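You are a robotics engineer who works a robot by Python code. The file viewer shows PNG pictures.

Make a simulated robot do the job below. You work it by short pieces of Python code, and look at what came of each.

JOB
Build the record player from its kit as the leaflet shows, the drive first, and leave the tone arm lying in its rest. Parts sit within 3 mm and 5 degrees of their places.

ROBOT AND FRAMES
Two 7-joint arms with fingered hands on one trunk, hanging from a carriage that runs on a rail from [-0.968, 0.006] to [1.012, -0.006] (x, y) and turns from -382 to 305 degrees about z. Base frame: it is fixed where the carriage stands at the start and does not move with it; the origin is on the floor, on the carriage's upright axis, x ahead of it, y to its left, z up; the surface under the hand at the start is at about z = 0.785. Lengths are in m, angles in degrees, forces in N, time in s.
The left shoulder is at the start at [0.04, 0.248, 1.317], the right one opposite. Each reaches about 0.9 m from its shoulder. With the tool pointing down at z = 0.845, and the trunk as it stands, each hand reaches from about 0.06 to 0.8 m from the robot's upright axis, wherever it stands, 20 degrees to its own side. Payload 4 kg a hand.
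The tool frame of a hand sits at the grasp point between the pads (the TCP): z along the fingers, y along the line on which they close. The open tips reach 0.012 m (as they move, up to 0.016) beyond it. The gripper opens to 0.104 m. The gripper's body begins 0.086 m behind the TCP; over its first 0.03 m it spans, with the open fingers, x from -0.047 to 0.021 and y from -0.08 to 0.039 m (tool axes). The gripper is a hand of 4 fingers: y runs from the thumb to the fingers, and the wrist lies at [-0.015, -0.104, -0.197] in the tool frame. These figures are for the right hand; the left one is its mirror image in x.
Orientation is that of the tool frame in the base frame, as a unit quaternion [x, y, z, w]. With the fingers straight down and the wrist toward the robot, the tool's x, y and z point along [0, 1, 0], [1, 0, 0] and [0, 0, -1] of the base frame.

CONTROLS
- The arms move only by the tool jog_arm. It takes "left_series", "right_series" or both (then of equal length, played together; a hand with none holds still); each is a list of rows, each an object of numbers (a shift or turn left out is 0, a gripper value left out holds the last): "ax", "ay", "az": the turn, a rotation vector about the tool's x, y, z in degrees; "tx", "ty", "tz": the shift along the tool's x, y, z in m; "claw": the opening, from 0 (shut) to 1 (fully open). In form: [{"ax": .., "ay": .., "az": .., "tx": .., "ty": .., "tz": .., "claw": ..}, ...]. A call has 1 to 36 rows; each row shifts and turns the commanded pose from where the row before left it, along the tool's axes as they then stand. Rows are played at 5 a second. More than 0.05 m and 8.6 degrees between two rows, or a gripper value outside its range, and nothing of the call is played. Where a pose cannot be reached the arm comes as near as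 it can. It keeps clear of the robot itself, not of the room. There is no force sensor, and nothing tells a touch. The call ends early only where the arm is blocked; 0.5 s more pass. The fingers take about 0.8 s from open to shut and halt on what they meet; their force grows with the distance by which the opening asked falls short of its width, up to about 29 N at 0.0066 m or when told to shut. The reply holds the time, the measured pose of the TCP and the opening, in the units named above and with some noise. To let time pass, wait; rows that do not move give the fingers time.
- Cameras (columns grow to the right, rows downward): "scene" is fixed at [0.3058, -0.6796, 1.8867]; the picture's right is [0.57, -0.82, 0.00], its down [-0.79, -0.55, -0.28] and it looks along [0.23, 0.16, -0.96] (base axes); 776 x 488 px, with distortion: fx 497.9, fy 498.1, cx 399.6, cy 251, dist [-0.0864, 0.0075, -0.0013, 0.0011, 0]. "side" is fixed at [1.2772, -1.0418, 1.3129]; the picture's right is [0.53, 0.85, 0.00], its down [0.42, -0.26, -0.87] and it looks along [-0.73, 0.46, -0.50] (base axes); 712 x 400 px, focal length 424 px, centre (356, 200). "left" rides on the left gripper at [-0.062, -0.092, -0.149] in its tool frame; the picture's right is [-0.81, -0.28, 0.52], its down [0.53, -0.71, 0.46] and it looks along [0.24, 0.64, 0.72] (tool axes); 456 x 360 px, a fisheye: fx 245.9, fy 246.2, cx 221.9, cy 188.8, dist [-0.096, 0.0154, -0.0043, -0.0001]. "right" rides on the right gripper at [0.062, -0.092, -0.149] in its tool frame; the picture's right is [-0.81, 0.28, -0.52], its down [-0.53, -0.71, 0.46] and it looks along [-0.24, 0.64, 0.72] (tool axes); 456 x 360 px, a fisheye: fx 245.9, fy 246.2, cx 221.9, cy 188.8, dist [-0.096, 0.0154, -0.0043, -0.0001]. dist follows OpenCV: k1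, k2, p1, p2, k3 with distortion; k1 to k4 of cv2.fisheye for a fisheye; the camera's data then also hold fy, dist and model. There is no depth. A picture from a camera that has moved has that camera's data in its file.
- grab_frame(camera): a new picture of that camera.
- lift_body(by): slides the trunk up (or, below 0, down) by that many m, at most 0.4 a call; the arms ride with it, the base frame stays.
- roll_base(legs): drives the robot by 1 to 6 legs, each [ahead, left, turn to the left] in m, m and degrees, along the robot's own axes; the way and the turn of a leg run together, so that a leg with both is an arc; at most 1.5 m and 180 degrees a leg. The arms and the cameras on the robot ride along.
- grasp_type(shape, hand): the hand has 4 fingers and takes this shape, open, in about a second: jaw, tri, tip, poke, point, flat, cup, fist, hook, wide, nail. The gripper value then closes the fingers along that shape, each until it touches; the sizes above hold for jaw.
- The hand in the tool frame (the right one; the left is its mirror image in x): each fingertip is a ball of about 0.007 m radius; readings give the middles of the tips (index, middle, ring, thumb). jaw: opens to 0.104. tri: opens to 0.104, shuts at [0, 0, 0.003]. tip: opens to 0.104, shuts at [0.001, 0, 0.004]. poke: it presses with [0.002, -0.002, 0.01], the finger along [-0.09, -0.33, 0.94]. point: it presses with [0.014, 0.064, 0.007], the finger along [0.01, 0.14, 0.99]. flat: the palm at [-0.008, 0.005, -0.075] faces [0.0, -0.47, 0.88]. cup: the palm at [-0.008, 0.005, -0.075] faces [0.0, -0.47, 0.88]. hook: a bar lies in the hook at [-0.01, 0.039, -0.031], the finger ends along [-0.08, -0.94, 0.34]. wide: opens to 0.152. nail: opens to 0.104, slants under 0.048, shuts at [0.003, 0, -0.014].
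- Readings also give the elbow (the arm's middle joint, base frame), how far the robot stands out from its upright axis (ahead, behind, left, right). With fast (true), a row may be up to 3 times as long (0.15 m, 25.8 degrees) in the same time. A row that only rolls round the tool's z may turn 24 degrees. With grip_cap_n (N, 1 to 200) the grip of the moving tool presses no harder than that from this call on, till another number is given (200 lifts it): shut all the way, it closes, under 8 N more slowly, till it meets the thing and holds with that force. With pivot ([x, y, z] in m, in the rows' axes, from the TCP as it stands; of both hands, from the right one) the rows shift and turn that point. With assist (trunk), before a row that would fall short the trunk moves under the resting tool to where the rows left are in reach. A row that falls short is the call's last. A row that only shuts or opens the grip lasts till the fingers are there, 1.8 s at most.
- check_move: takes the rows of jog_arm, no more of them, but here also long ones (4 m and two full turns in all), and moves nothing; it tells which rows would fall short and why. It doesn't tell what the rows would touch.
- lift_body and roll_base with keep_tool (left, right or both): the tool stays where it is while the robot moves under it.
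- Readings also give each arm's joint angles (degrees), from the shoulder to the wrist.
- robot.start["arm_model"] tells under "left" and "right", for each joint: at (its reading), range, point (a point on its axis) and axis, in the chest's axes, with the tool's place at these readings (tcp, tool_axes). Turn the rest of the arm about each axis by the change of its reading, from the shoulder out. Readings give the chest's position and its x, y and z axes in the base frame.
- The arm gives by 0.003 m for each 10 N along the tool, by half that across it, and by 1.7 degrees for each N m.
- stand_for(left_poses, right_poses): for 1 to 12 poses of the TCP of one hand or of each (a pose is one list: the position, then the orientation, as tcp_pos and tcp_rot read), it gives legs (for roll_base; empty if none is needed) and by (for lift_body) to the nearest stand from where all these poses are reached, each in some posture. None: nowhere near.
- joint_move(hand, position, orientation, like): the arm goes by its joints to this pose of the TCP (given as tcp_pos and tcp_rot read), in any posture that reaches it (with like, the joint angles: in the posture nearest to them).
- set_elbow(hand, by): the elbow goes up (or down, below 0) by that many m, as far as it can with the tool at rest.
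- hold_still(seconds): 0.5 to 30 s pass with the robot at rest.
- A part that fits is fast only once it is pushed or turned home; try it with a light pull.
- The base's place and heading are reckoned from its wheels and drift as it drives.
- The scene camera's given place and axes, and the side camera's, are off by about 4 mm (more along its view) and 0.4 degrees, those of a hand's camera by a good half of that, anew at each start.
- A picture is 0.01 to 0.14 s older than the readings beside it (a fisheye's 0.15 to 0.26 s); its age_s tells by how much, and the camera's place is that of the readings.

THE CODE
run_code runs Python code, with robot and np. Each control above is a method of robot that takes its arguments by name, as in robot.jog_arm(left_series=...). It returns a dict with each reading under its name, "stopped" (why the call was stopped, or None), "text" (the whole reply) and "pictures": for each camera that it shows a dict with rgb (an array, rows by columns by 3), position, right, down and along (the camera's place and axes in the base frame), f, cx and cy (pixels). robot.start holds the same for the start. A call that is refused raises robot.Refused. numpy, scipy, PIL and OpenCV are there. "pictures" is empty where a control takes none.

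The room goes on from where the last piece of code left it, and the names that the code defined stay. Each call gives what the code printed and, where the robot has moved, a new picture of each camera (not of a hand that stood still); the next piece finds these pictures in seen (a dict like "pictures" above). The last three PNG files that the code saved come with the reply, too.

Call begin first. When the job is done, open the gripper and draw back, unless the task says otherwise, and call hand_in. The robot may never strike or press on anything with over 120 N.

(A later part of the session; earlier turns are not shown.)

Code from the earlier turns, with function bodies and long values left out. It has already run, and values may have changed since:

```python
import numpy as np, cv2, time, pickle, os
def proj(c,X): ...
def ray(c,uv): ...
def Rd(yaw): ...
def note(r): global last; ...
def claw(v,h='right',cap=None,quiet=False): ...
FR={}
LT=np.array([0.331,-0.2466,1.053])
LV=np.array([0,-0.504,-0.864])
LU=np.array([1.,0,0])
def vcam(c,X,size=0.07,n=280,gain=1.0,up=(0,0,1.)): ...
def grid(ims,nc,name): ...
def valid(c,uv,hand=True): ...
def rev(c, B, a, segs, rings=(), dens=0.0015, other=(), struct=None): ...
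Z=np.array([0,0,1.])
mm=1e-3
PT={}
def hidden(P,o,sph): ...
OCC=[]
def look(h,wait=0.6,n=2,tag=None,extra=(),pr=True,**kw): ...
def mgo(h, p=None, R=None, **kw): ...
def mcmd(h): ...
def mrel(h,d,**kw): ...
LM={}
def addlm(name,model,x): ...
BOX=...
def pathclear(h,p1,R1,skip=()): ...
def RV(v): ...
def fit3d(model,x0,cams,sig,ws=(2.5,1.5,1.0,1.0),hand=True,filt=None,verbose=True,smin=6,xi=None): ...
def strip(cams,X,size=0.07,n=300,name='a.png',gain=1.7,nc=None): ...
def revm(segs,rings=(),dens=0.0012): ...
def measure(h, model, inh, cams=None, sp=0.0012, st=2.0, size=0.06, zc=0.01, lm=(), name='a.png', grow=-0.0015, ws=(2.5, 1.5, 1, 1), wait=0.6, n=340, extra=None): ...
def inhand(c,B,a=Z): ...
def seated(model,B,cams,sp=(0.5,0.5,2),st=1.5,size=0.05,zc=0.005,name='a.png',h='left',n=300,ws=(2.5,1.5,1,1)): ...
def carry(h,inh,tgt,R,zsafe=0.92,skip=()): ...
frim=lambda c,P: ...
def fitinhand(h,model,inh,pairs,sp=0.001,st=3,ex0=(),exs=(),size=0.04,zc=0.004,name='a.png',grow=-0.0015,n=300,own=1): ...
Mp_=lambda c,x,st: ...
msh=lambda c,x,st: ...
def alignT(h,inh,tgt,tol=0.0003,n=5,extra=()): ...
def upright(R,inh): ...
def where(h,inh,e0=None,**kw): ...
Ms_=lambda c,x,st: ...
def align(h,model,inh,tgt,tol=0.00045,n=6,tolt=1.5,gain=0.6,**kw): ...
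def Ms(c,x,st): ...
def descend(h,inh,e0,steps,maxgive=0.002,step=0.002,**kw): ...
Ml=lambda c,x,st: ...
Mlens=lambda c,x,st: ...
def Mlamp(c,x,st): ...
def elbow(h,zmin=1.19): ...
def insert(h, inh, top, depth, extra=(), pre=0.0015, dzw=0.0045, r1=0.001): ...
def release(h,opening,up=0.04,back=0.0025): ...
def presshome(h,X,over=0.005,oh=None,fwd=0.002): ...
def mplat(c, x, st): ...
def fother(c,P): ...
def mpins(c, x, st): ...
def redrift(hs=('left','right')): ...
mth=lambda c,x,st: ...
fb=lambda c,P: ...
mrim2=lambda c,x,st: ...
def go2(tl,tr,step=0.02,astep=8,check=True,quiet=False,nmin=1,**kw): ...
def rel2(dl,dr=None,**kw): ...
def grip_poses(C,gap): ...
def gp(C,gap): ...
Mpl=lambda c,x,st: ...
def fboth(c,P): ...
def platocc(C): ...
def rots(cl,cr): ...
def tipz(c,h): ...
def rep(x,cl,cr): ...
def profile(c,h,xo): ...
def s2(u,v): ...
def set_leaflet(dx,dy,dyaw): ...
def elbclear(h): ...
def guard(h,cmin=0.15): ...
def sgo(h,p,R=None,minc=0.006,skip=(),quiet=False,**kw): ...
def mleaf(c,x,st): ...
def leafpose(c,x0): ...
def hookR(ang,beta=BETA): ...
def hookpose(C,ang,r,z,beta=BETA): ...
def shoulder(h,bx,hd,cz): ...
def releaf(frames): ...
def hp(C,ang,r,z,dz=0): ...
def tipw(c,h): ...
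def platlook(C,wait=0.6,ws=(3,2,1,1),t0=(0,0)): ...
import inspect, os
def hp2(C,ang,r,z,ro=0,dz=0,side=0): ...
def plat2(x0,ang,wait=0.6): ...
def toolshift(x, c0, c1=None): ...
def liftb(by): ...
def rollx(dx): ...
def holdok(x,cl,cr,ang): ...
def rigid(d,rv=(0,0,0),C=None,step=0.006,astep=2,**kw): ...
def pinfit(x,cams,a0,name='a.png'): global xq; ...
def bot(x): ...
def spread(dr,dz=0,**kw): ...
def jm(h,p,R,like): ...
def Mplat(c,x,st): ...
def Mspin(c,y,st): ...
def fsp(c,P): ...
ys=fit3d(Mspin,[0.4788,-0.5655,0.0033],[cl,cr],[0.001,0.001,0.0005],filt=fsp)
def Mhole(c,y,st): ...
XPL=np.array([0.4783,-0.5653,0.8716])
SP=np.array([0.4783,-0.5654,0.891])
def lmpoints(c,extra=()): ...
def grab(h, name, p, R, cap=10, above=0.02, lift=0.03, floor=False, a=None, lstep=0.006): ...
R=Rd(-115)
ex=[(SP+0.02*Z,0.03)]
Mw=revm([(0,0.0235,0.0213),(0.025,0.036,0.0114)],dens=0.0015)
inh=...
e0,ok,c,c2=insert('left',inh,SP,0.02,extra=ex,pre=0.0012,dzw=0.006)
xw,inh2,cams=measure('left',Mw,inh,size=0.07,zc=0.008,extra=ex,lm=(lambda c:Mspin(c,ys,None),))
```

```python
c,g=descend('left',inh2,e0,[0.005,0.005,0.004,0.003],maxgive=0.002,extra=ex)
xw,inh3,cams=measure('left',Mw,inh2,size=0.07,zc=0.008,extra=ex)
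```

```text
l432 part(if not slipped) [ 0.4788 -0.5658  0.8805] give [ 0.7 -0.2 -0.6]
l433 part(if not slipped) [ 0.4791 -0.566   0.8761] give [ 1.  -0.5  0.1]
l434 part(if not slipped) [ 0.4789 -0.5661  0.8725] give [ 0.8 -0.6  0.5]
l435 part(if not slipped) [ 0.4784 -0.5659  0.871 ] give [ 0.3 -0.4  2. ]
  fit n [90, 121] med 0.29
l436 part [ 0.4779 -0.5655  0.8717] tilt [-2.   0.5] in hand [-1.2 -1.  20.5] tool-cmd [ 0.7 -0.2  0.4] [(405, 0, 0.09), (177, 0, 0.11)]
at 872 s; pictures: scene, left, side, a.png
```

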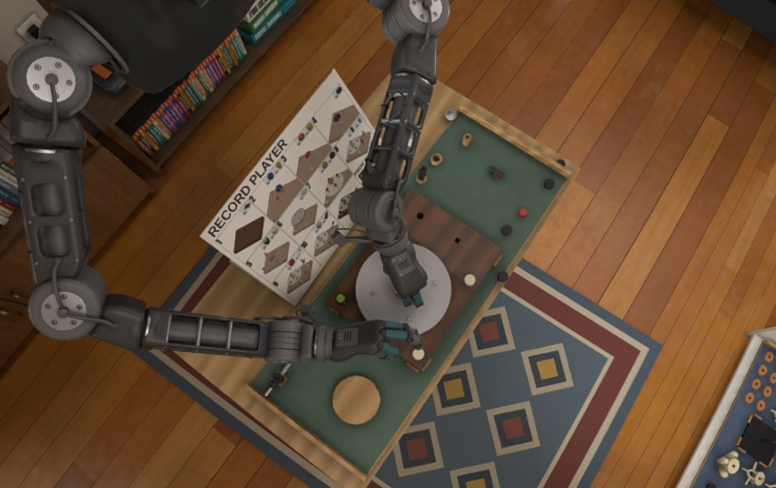

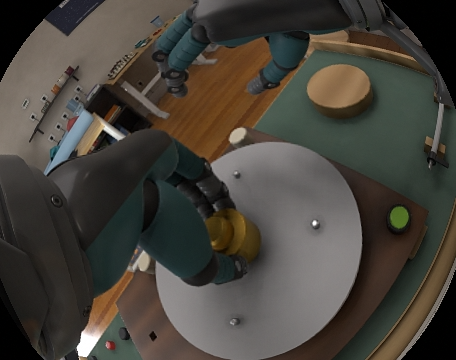

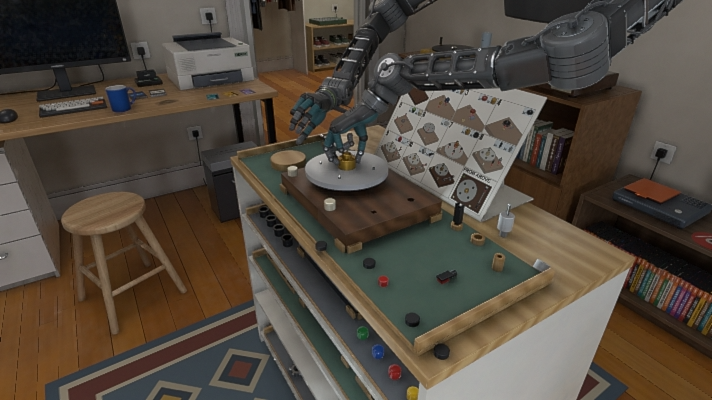

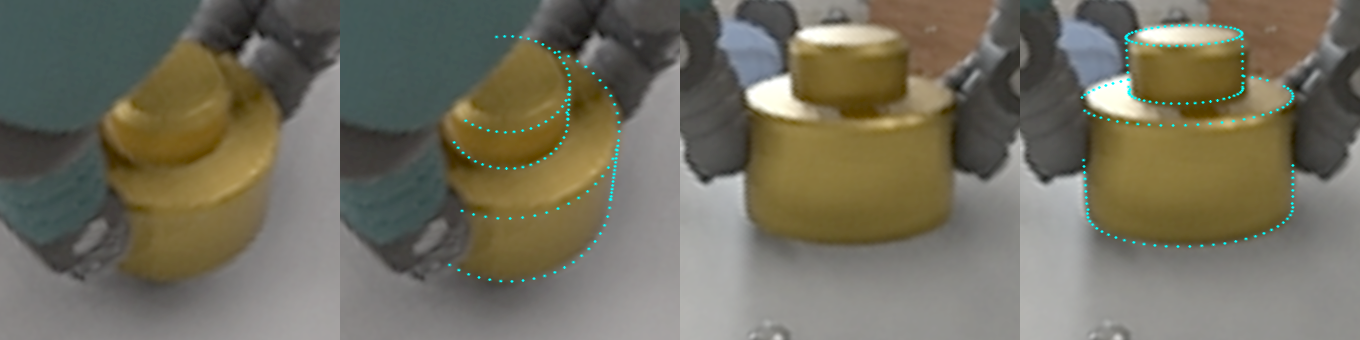

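```python
release('left',0.058,up=0.045,back=0.0015)
sgo('left',[SP[0],SP[1],0.95],Rd(-115),quiet=True)
presshome('left',np.r_[SP[:2],0.9076],over=0.0055)
note(robot.grasp_type(shape='tri',hand='left')); claw(0.058/0.104,'left',cap=10,quiet=True)
def pulltest(h,p,R,opening,cap=12,up=0.003,model=None,B=None,ex=(),above=0.03,name='a.png',size=0.07):
    oh='left' if h=='right' else 'right'
    c0,c1,_=grab(h,'',p,R,cap=cap,above=above,lift=0); o1=look(oh,wait=0,pr=False,extra=ex); e0=c1['tool'][0]-c1['cmd'][0]
    mrel(h,[0,0,up],step=0.001,quiet=True,check=False); c2=look(h,pr=False,extra=ex); o2=look(oh,wait=0,pr=False,extra=ex)
    print('pull give',((c2['tool'][0]-c2['cmd'][0]-e0)*1e3).round(1))
    mrel(h,[0,0,-up-0.001],step=0.002,quiet=True,check=False); claw(opening/0.104,h,cap=10,quiet=True); mrel(h,[0,0,above+0.01],step=0.008,quiet=True)
    if name: strip([o1,o2],p,size,400,name,1.3)
    return o1,o2
o1,o2=pulltest('left',np.r_[SP[:2],0.8716+0.0205]+0.001*Rd(-115)[:,1],Rd(-115),0.058,cap=18,up=0.0035,ex=ex)
xa=seated(Mw,XPL,[o1],name=None); xb=seated(Mw,XPL,[o2],name=None)
```

```text
press: tool-p [-1.  -0.6 -1.1] give [-1.  -0.6  4.4] [-0.0035, -0.0005, 0.0013]
l442 servo err [-0.13  0.36 -0.34] (420, 0, 0.08)
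l443 tool [ 0.4778 -0.5662  0.8917] -cmd [ 0.7  -1.32 -1.42] [ 0.24 -0.02  0.04] -avg [ 1.18 -1.    0.33] q (414, 0, 0.09)
shut 0.032 [[-0.0091, 0.0222, 0.0045], [0.0095, 0.0231, 0.0039], [0.0253, -0.0044, -0.0651], [0.0005, -0.0254, 0.0032]]
w 0.032 [[-0.0091, 0.0222, 0.0045], [0.0095, 0.0231, 0.0039], [0.0253, -0.0044, -0.0651], [0.0005, -0.0254, 0.0032]]
pull give [ 0.8  0.5 -0.2]
seated [ 0.4783 -0.5651  0.8718] d [-0.03  0.16  0.19] tilt [ 1.6 -0.3]
seated [ 0.4784 -0.5649  0.8716] d [0.07 0.45 0.04] tilt [-0.5  0.5]
at 903 s; pictures: scene, left, side, a.png
```

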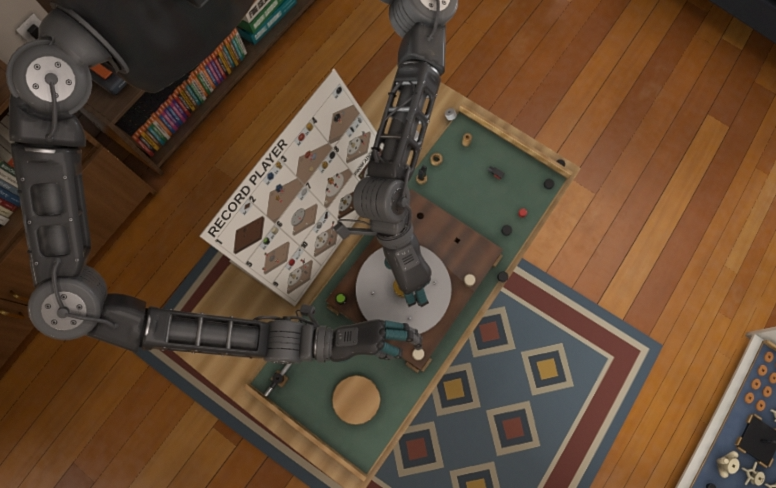

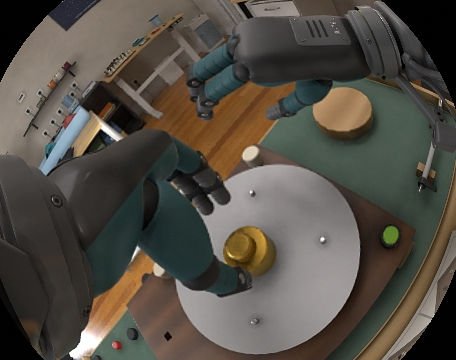

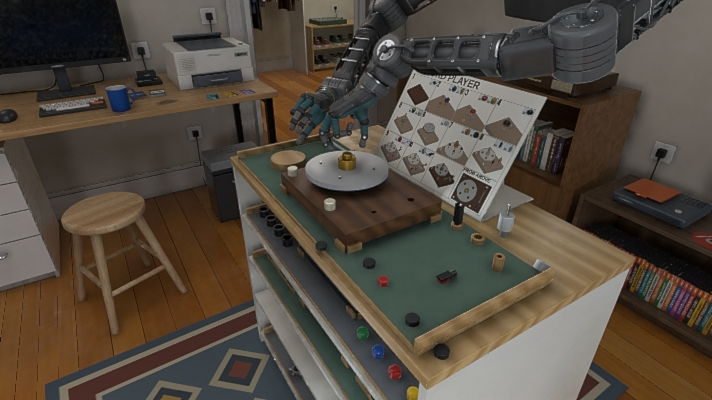

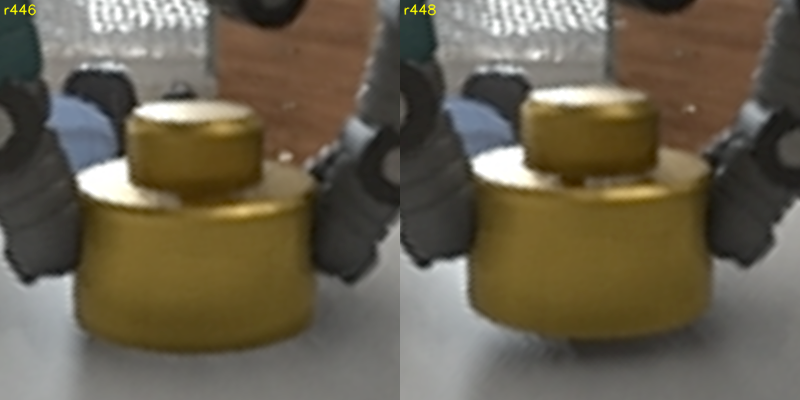

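```python
res=0.0003; Wd,Hd=1400,990
uu,vv=np.meshgrid(np.arange(Wd)*res,np.arange(Hd)*res); X=LT+uu[...,None]*LU+vv[...,None]*LV
ks=[k for k in FR if k[0] in 'lr' and k[1:].isdigit() and int(k[1:])>=296]
Xs=X[::30,::30]; best=[]
for k in ks:
    c=FR[k]; p=proj(c,Xs); ok=valid(c,p)&((Xs-c['position'])@c['along']>0.02)
    sc=np.minimum(np.linalg.norm(np.gradient(p,axis=0),axis=-1),np.linalg.norm(np.gradient(p,axis=1),axis=-1))/30/0.3
    best.append((round(float((sc*ok).mean()),2),round(float(ok.mean()),2),k))
print(sorted(best)[::-1][:12])
grid([FR[k]['rgb'] for k in('L0','L1','L2','L3')],2,'a.png')
```

```text
[(0.28, 0.52, 'l341'), (0.28, 0.51, 'l343'), (0.27, 0.51, 'l345'), (0.27, 0.49, 'l339'), (0.24, 0.41, 'l361'), (0.23, 0.42, 'l347'), (0.23, 0.39, 'l367'), (0.23, 0.39, 'l365'), (0.23, 0.39, 'l363'), (0.23, 0.38, 'l373'), (0.23, 0.38, 'l371'), (0.23, 0.38, 'l369')]
at 903 s; pictures: a.png
```

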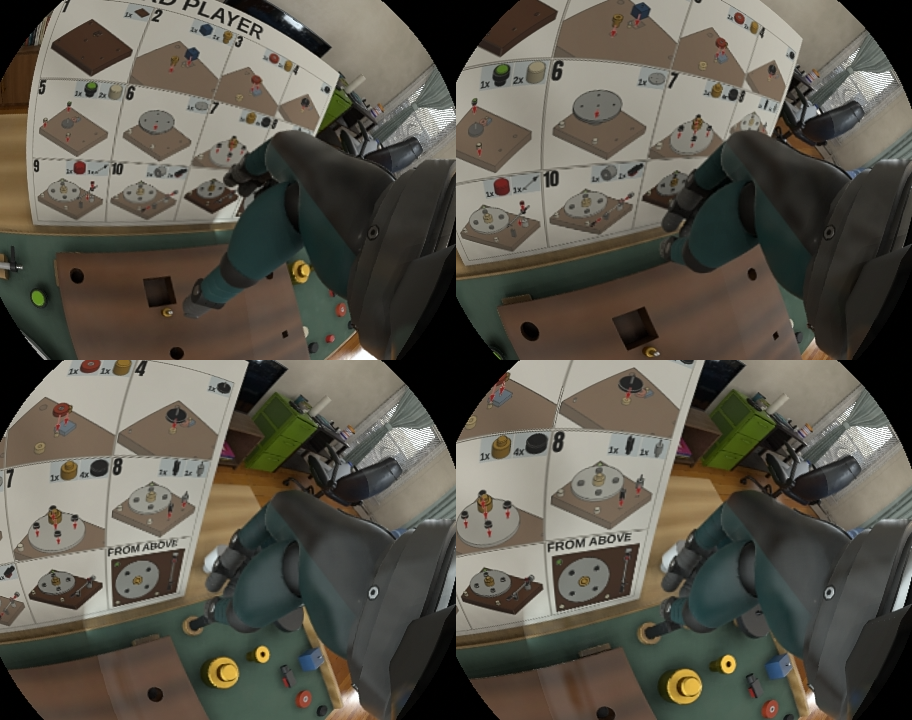

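```python
def zoom(c,uv,fov,n=700,gain=1.4):
    X=np.asarray(c['position'])+0.15*ray(c,uv); return vcam(c,X,0.15*fov,n,gain)['rgb']
grid([zoom(FR['L3'],(45,135),0.6),zoom(FR['L2'],(58,150),0.55)],2,'a.png')
grid([zoom(FR['L1'],(140,110),0.55),zoom(FR['L1'],(235,120),0.5)],2,'b.png')
grid([zoom(FR['L1'],(50,215),0.55),zoom(FR['L1'],(135,200),0.55)],2,'c.png')
```

```text
at 903 s; pictures: a.png, b.png, c.png
```

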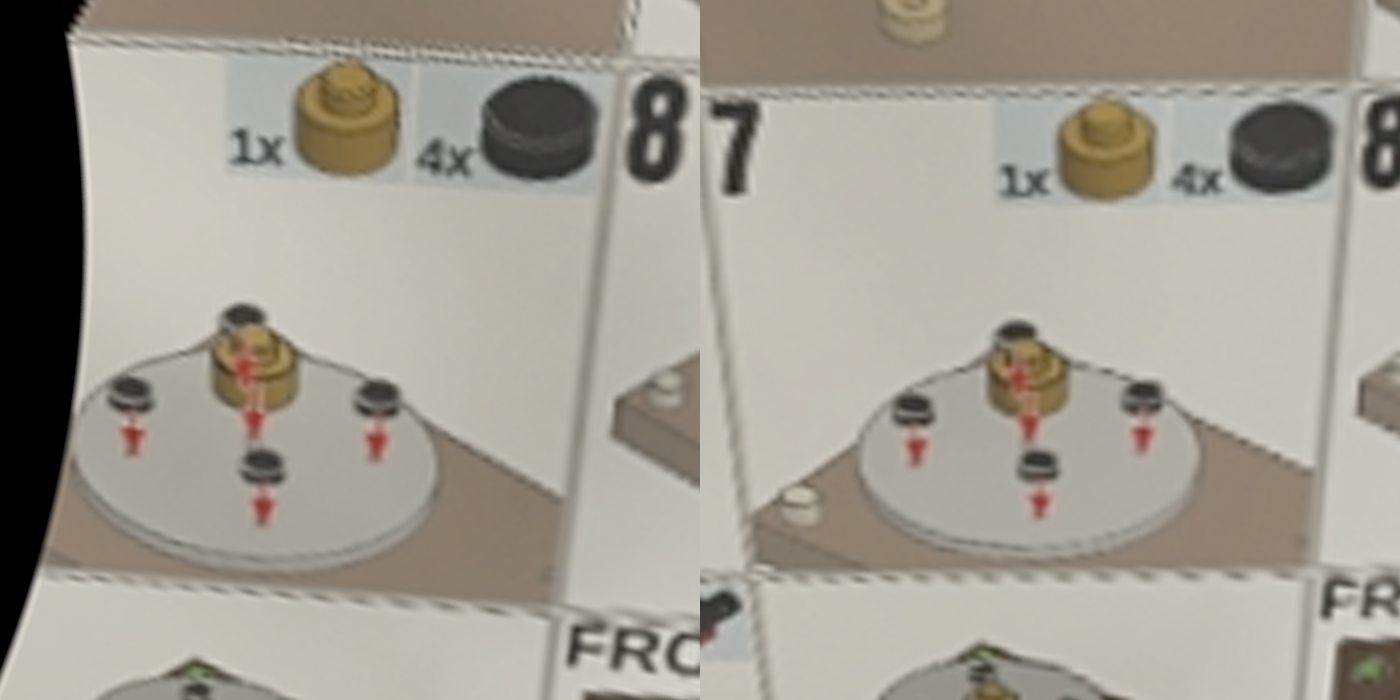

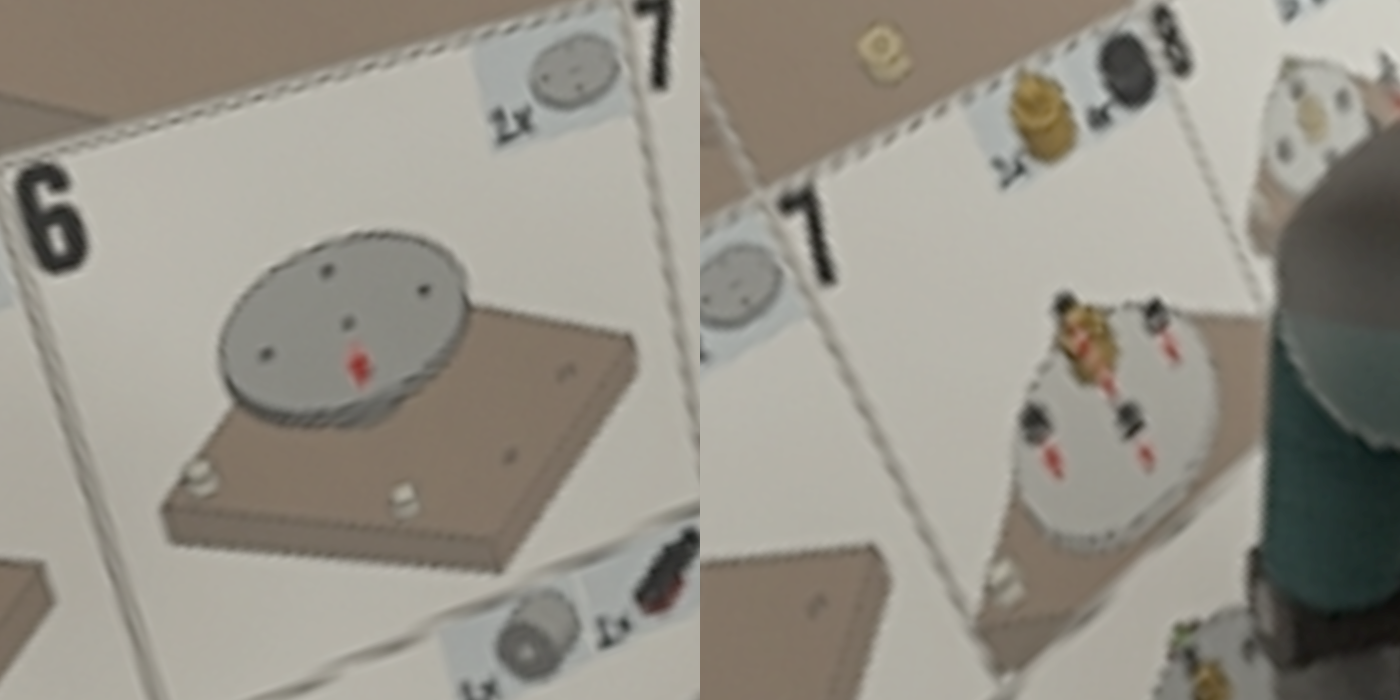

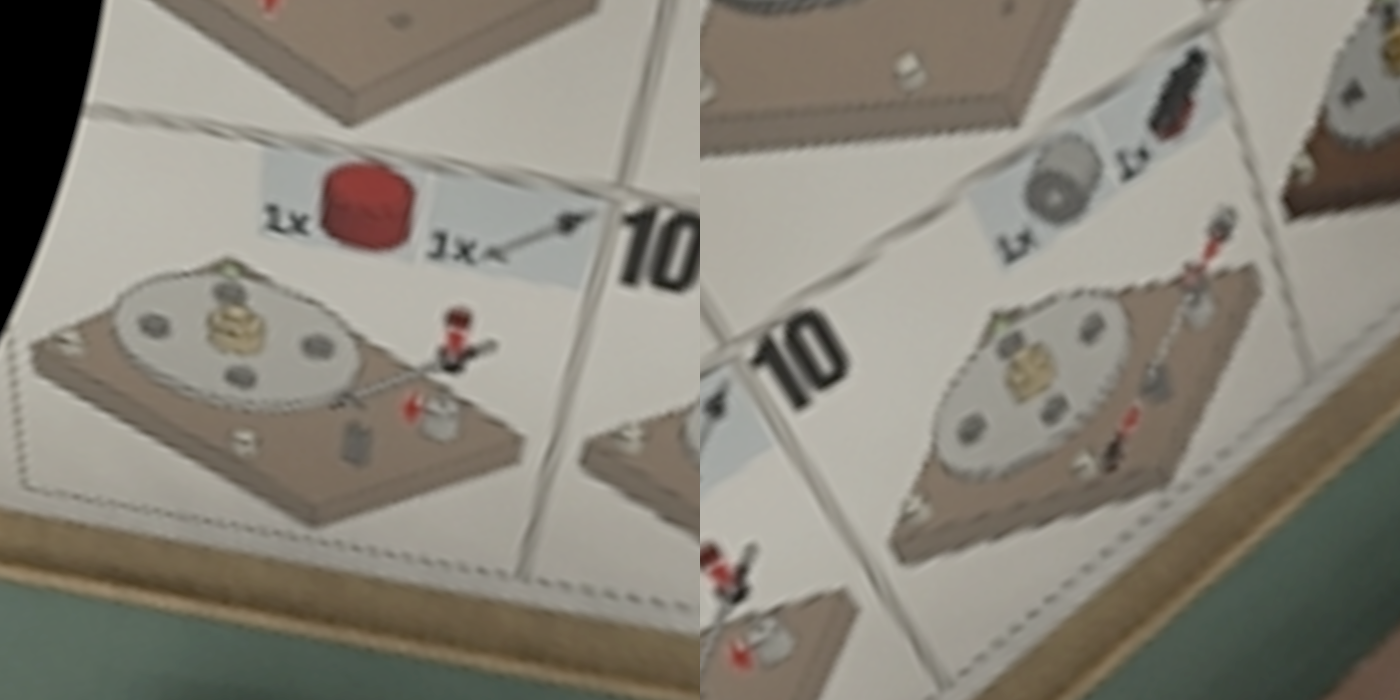

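```python
sgo('left',[SP[0],SP[1],0.95],Rd(-115),quiet=True)
o=presshome('left',np.r_[SP[:2],0.9076],over=0.009,oh='right',fwd=0.003)
xs=seated(Mw,XPL,[o],name=None); xq_=fit3d(Mplat,np.r_[XPL,0,0],[o],[0.3*mm,0.3*mm,2*mm,1,1],filt=fboth); print(xq_)
note(robot.grasp_type(shape='tri',hand='left')); claw(0.058/0.104,'left',cap=10,quiet=True)
o1,o2=pulltest('left',np.r_[SP[:2],0.8716+0.0205]-0.0005*Rd(-115)[:,1],Rd(-115),0.058,cap=10,up=0.003,ex=ex)
strip([o,o1,o2],np.r_[SP[:2],0.89],0.07,400,'a.png',1.3)
```

```text
press: tool-p [-2.3 -2.2 -1.6] give [-2.3 -2.2  7.4] [-0.0034, -0.0024, 0.0015]
seated [ 0.4784 -0.5649  0.8716] d [0.09 0.43 0.02] tilt [ 0.1 -2. ]
  fit n [51] med 0.12
[ 0.4782 -0.5653  0.8712 -1.1805 -1.2687]
l453 servo err [-0.18  0.33  0.35] (419, 0, 0.09)
l454 tool [ 0.4785 -0.5649  0.892 ] -cmd [ 0.91 -1.22 -1.34] [ 0.26 -0.03  0.04] -avg [-0.34 -0.99  0.31] q (418, 0, 0.1)
shut 0.0342 [[-0.0088, 0.0238, 0.0038], [0.0088, 0.0243, 0.0041], [0.0247, -0.0056, -0.0651], [-0.0007, -0.0257, 0.0032]]
w 0.0342 [[-0.0088, 0.0238, 0.0038], [0.0088, 0.0243, 0.0041], [0.0252, -0.0044, -0.0663], [-0.0007, -0.0257, 0.0032]]
pull give [ 0.1  0.4 -0.8]
at 927 s; pictures: scene, side, a.png
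```

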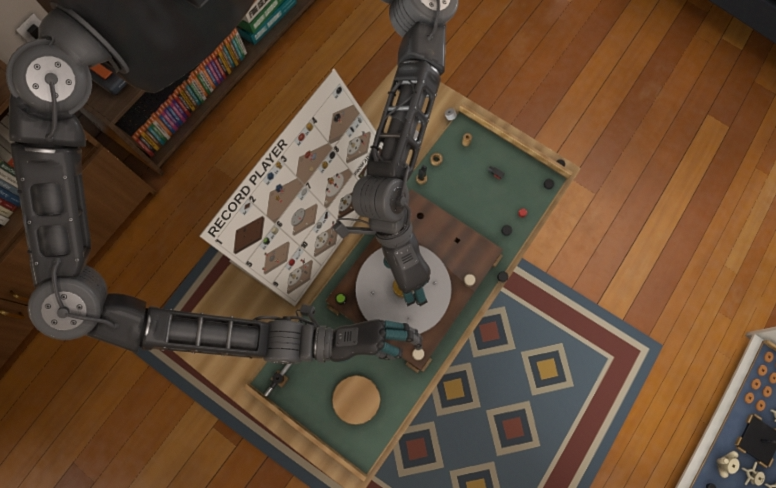

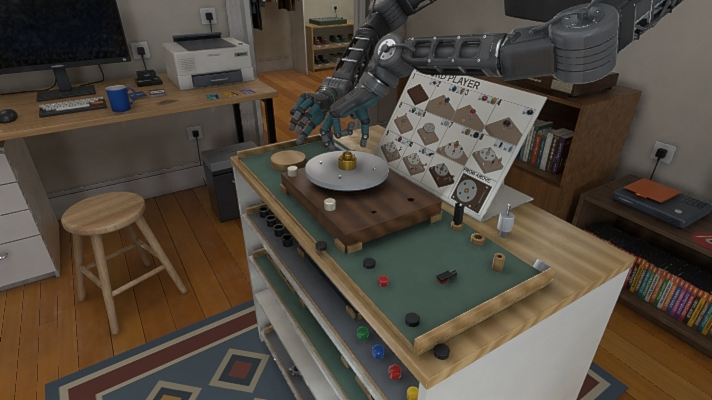

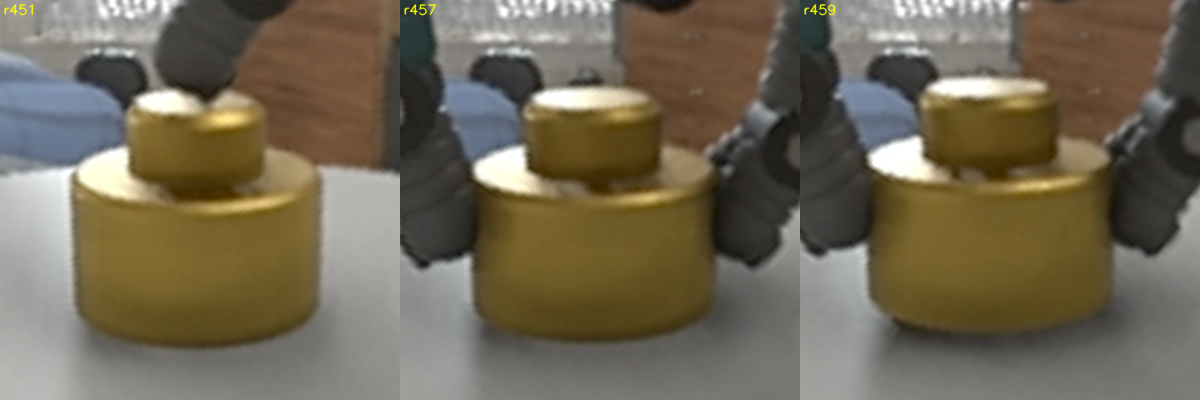

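```python
sgo('left',[0.55,-0.565,0.95],Rd(-115),quiet=True)
BOX['spindle']=(0.455,0.503,-0.59,-0.54,0.909)
OCC[:]=[(XPL+0.012*Z,0.025),(XPL+0.03*Z,0.014)]
def fw(c,P): return fboth(c,P)&~hidden(P,c['position'],OCC)
def platstate(cams=None,name=None):
    cams=cams or [look('left',pr=False),look('right',wait=0,pr=False)]
    x=fit3d(Mplat,np.r_[XPL,0,0],cams,[1*mm]*3+[1,1],filt=fw,verbose=False); print('platter',x[:3],x[3:].round(2))
    return x,cams
x,cams=platstate(); y=pinfit(x,cams,45,name='b.png'); xs=seated(Mw,XPL,cams,size=0.07,zc=0.015)
```

```text
platter [ 0.4784 -0.5648  0.8716] [-0.84 -0.23]
  fit n [105, 105] med 0.28
pins r 0.0663 ang 44.50 h 0.0050 rad 0.0027
seated [ 0.4795 -0.5647  0.8714] d [ 1.17  0.64 -0.22] tilt [ 1.2 -0.9]
at 929 s; pictures: scene, left, side, b.png, a.png
```

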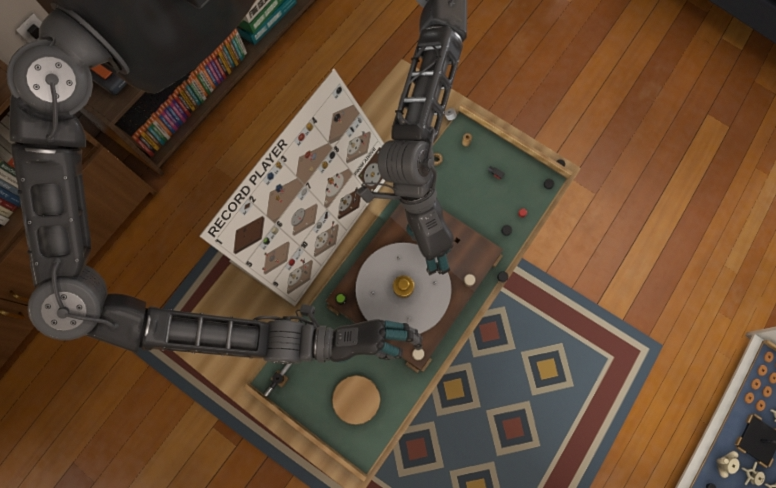

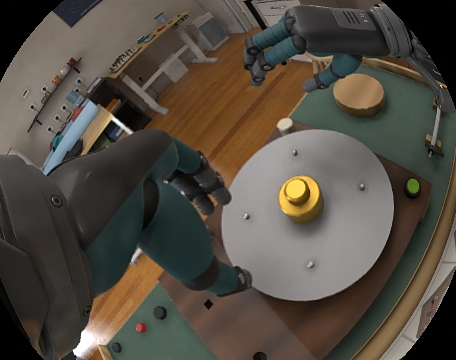

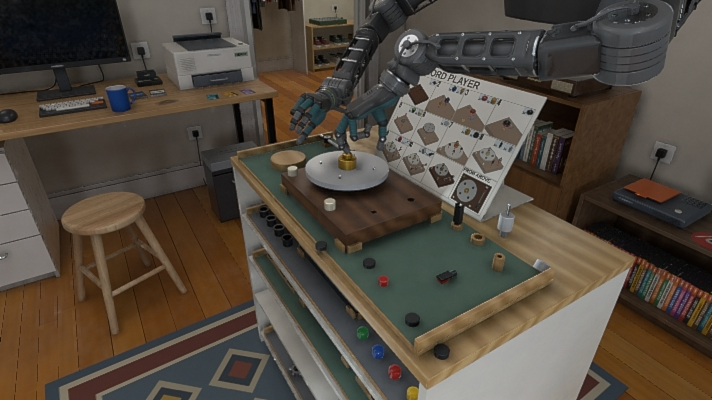

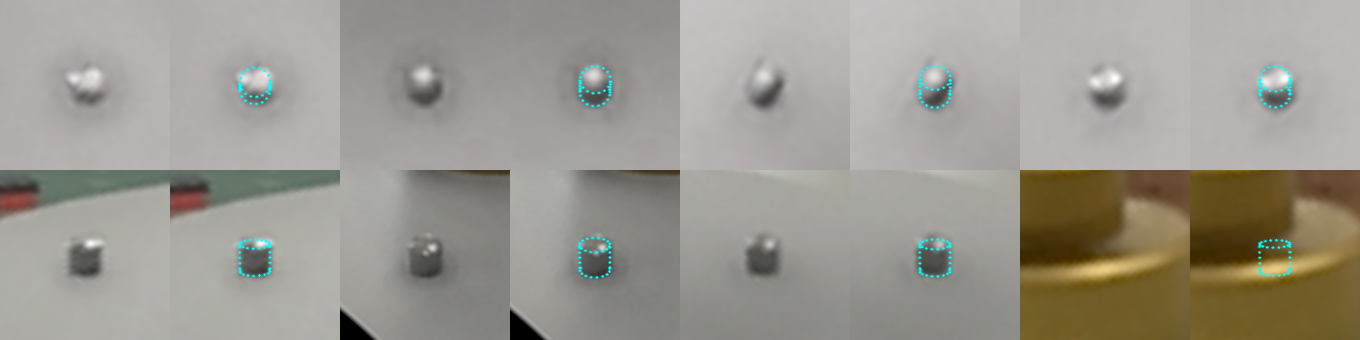

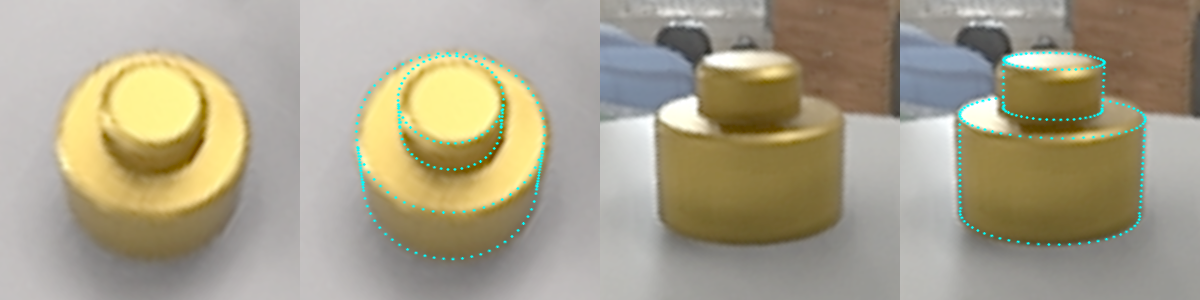

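```python
LM.pop('platter_in',None)
R=Rd(-105); P2=PT['pad2']
sgo('left',[P2[0],P2[1],0.93],R,claw=0.038/0.104,quiet=True); mgo('left',[P2[0],P2[1],0.86],step=0.02)
c=look('left')
Mpad=revm([(0,0.0087,0.0119)],dens=0.0012)
xp=seated(Mpad,np.r_[P2[:2],0.795],[c],sp=(1,1,0.3),st=0.5,size=0.05)
strip([c],lambda c:np.array([0.643,-0.724,0.80]),0.07,400,'b.png',1.8)
```

```text
L t 932.5 pos [ 0.7383 -0.6736  0.8585] err [-2.6  0.8 -1.5] rot [ 0.2 -0.   0.1] w 0.0375 q [62, 28, -88, 66, 47, -39, 41] chz 1.3266 elbz 1.1898 clr 0.269 
l462 tool [ 0.7395 -0.6743  0.8586] -cmd [-1.39 -0.4  -1.41] [ 0.27 -0.04 -0.  ] -avg [-0.03 -0.19  0.06] q (390, 0, 0.08)
seated [ 0.741  -0.674   0.7951] d [ 0.12 -0.02  0.06] tilt [0. 0.]
at 933 s; pictures: scene, left, side, a.png, b.png
```

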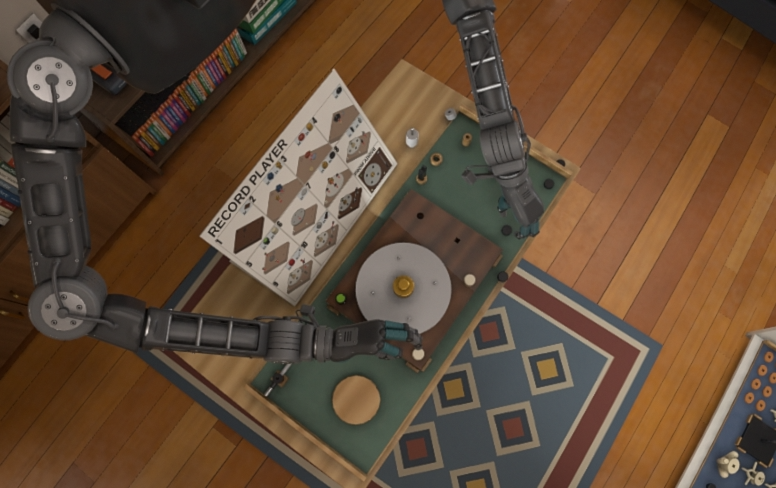

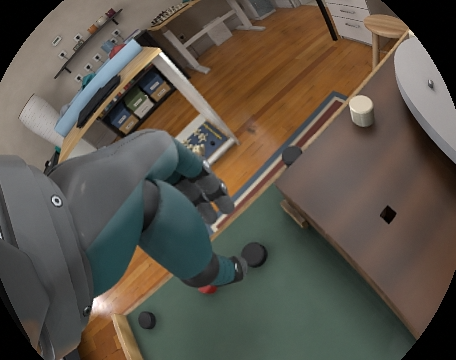

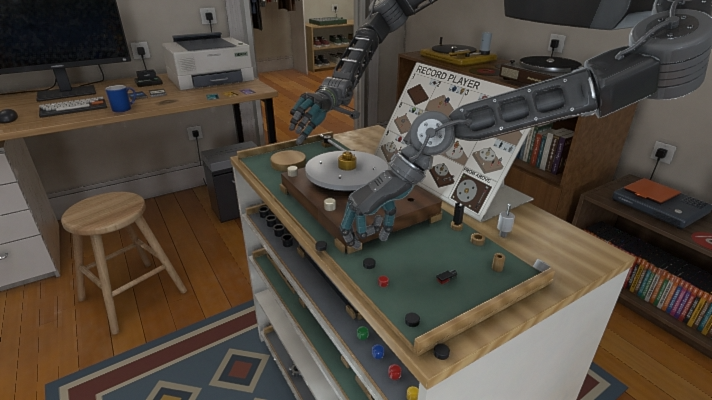

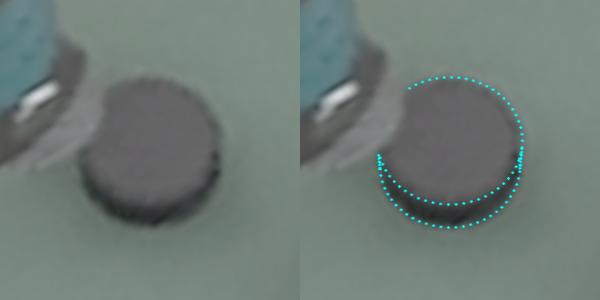

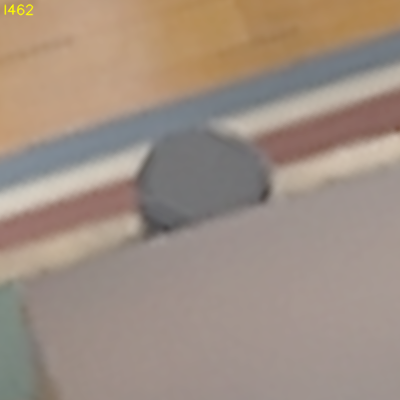

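```python
Bp=np.r_[xp[:2],0.795]
c0,c1,c2=grab('left','pad2',np.r_[xp[:2],0.8072]+0.002*R[:,1],R,cap=10,above=0.02,lift=0.03,floor=True,lstep=0.005)
inh=inhand(c1,Bp); print(np.round(inh[0]*1e3,1))
xw,inh,cams=measure('left',Mpad,inh,cams=[c2],size=0.05,zc=0.004,st=3)
strip([c0,c1,c2],lambda c:c['tool'][0]-0.007*Z,0.06,350,'b.png',1.6)
```

```text
l465 servo err [ 0.15  0.29 -0.79] (339, 0, 0.07)
l466 tool [ 0.7395 -0.6766  0.8077] -cmd [ 0.71 -1.17  0.03] [0.21 0.05 0.  ] -avg [ 0.71 -0.13  0.3 ] q (329, 0, 0.08)
shut 0.0121 [[-0.0093, 0.0112, 0.0038], [0.0102, 0.0106, 0.0044], [0.0249, -0.0051, -0.0643], [0.0, -0.0199, 0.0031]]
L t 942.9 pos [ 0.7397 -0.676   0.8374] err [ 0.9 -0.  -0.3] rot [ 0.2 -0.  -0.1] w 0.0131 q [60, 26, -88, 61, 47, -36, 40] chz 1.3277 elbz 1.1775 clr 0.259 
w 0.0131 [[-0.0093, 0.0112, 0.0038], [0.0094, 0.0122, 0.0051], [0.0256, -0.0037, -0.0663], [0.0008, -0.0191, 0.003]]
[-0.3 -2.4 12.9]
  fit n [49] med 0.22
l468 part [ 0.7403 -0.6745  0.824 ] tilt [ 1.7 -0. ] in hand [ 0.5 -2.5 13.2] tool-cmd [ 0.4 -1.3 -0.5] [(331, 0, 0.07)]
at 944 s; pictures: scene, left, side, a.png, b.png
```

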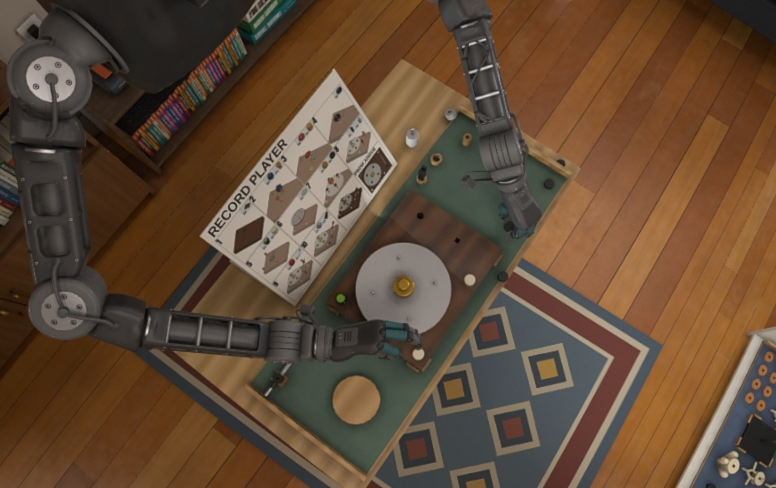

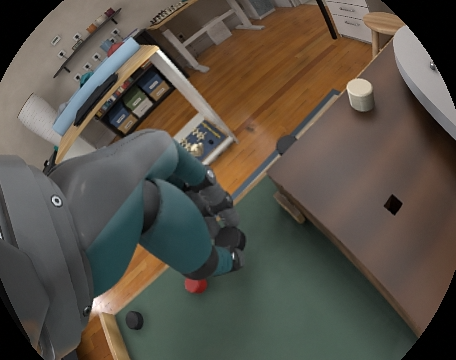

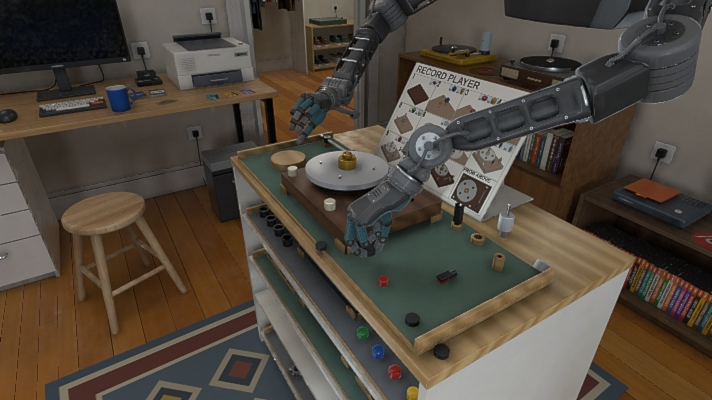

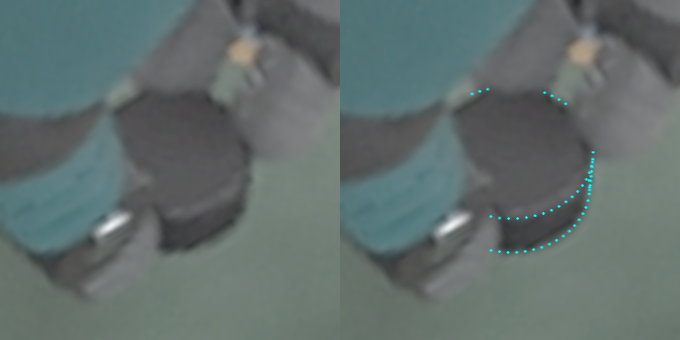

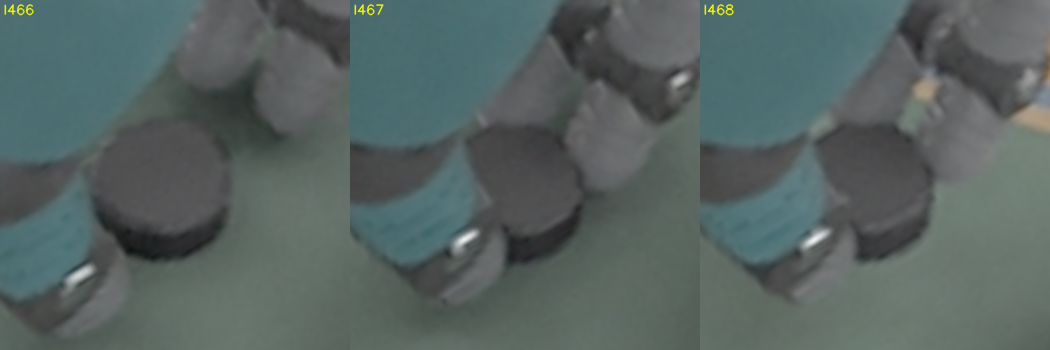

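```python
def pinpos(x,y,i):
    a=np.radians(y[1]+90*i); return x[:3]+RV([x[3],x[4],0])@(y[0]*np.array([np.cos(a),np.sin(a),0]))
def Mpin(c,z,st): return rev(c,z[:3],Z,[(0,0.005,0.0027)],dens=0.0007,struct=st)
def fitpin(B,cams,ex=()):
    f=lambda c,P: fboth(c,P)&~hidden(P,c['position'],list(OCC)+list(ex))
    z=fit3d(Mpin,B,cams,[0.6*mm,0.6*mm,0.4*mm],filt=f,ws=(1.5,1,1),verbose=False); print('pin',z,'d',((z-B)*1e3).round(2)); return z
PB=pinpos(x,y,1); print(PB)
R=Rd(-115)
mgo('left',np.r_[mcmd('left')[0][:2],0.935],quiet=True)
print(pathclear('left',np.r_[PB[:2],0.935],R))
carry('left',inh,PB+0.024*Z,R,zsafe=0.935)
ex=[(PB+0.028*Z,0.015)]
xw,inh2,cams=measure('left',Mpad,inh,size=0.06,zc=-0.008,st=3,extra=ex,lm=(lambda c:Mpin(c,PB,None),))
pb=fitpin(PB,cams,ex)
```

```text
[ 0.432  -0.5175  0.8707]
(np.float64(0.013), 'spindle', np.float64(0.025))
L t 949.6 pos [ 0.431  -0.5193  0.9083] err [0.6 0.8 0.4] rot [ 0.2 -0.  -0.1] w 0.0118 q [61, 0, -91, 74, 30, -61, 63] chz 1.3278 elbz 1.1719 clr 0.178 
  fit n [45, 52] med 0.17
l469 part [ 0.432  -0.5179  0.8953] tilt [-0.4 -1.4] in hand [ 0.5 -3.3 12.3] tool-cmd [-0.3 -1.1 -0.3] [(140, 7, 0.1), (147, 0, 0.1)]
pin [ 0.4318 -0.5174  0.8707] d [-0.23  0.15 -0.  ]
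at 950 s; pictures: scene, left, side, a.png
```

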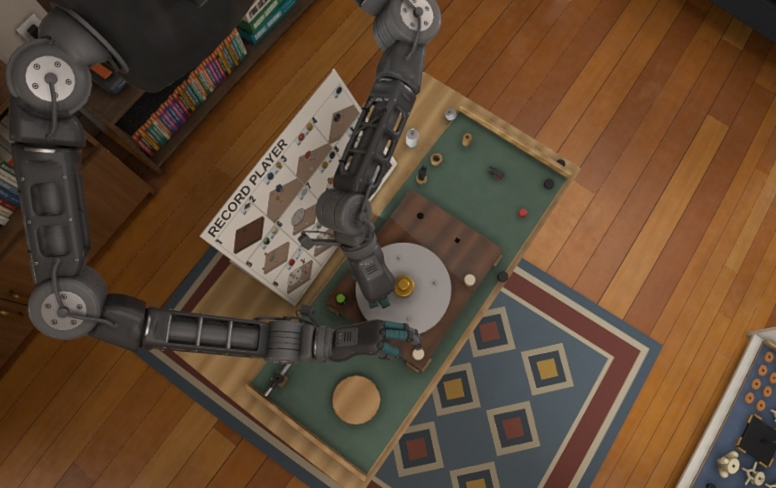

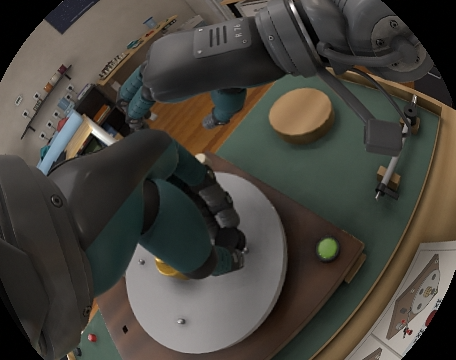

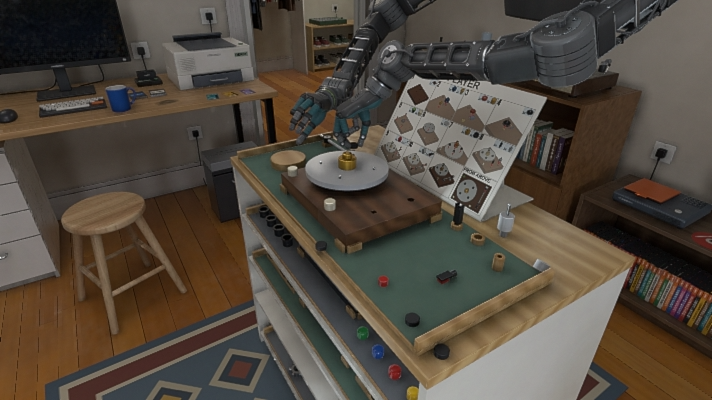

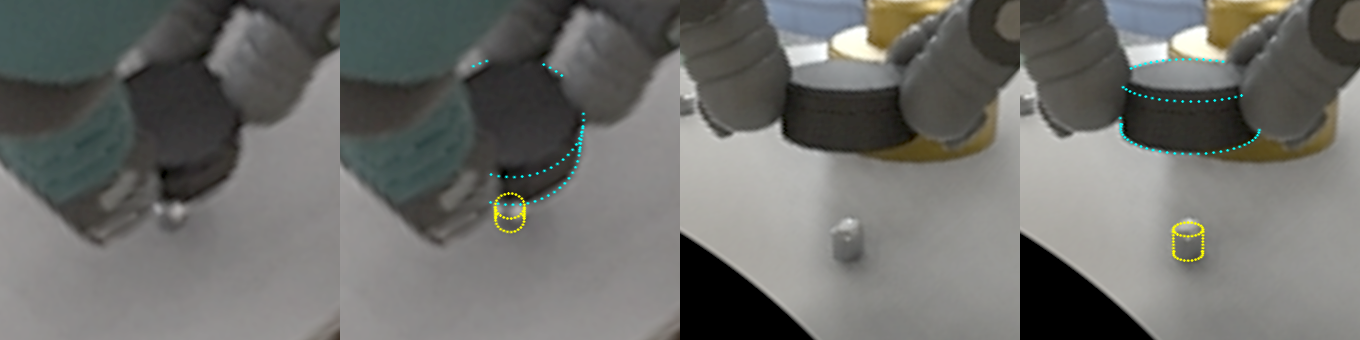

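```python
addlm('platter_in',Mplat,x)
mrel('left',pb+0.009*Z-xw[:3],step=0.005,quiet=True); ex=[(pb+0.012*Z,0.016)]
xw,inh2,cams=measure('left',Mpad,inh2,size=0.05,zc=0.0,st=3,extra=ex,lm=(lambda c:Mpin(c,pb,None),),name='b.png')
e0,ok,c,c2=insert('left',inh2,pb+0.006*Z,0.006,extra=ex,pre=0.001,dzw=0.005,r1=0.0008); print(ok)
xw,inh3,cams=measure('left',Mpad,inh2,size=0.05,zc=0.0,st=3,extra=ex,lm=(lambda c:Mpin(c,pb,None),))
```

```text
fit n [49, 51] med 0.15
l471 part [ 0.432  -0.5181  0.8796] tilt [-1.  -0.8] in hand [ 0.5 -3.1 12.3] tool-cmd [ 0.  -1.7 -0.4] [(194, 6, 0.1), (176, 0, 0.09)]
l474 align err [-0.17 -0.12  0.88] tilt [-0.9 -0.8] (193, 5, 0.1)
l475 part(if not slipped) [ 0.4319 -0.5171  0.8727] give [ 0.2  0.3 -0.8]
True
  fit n [33, 49] med 0.14
l476 part [ 0.4317 -0.517   0.873 ] tilt [-1.3 -0.9] in hand [ 0.4 -3.1 12.1] tool-cmd [ 0.2 -1.6 -1.3] [(185, 5, 0.1), (177, 0, 0.1)]
at 960 s; pictures: scene, left, side, b.png, a.png
```

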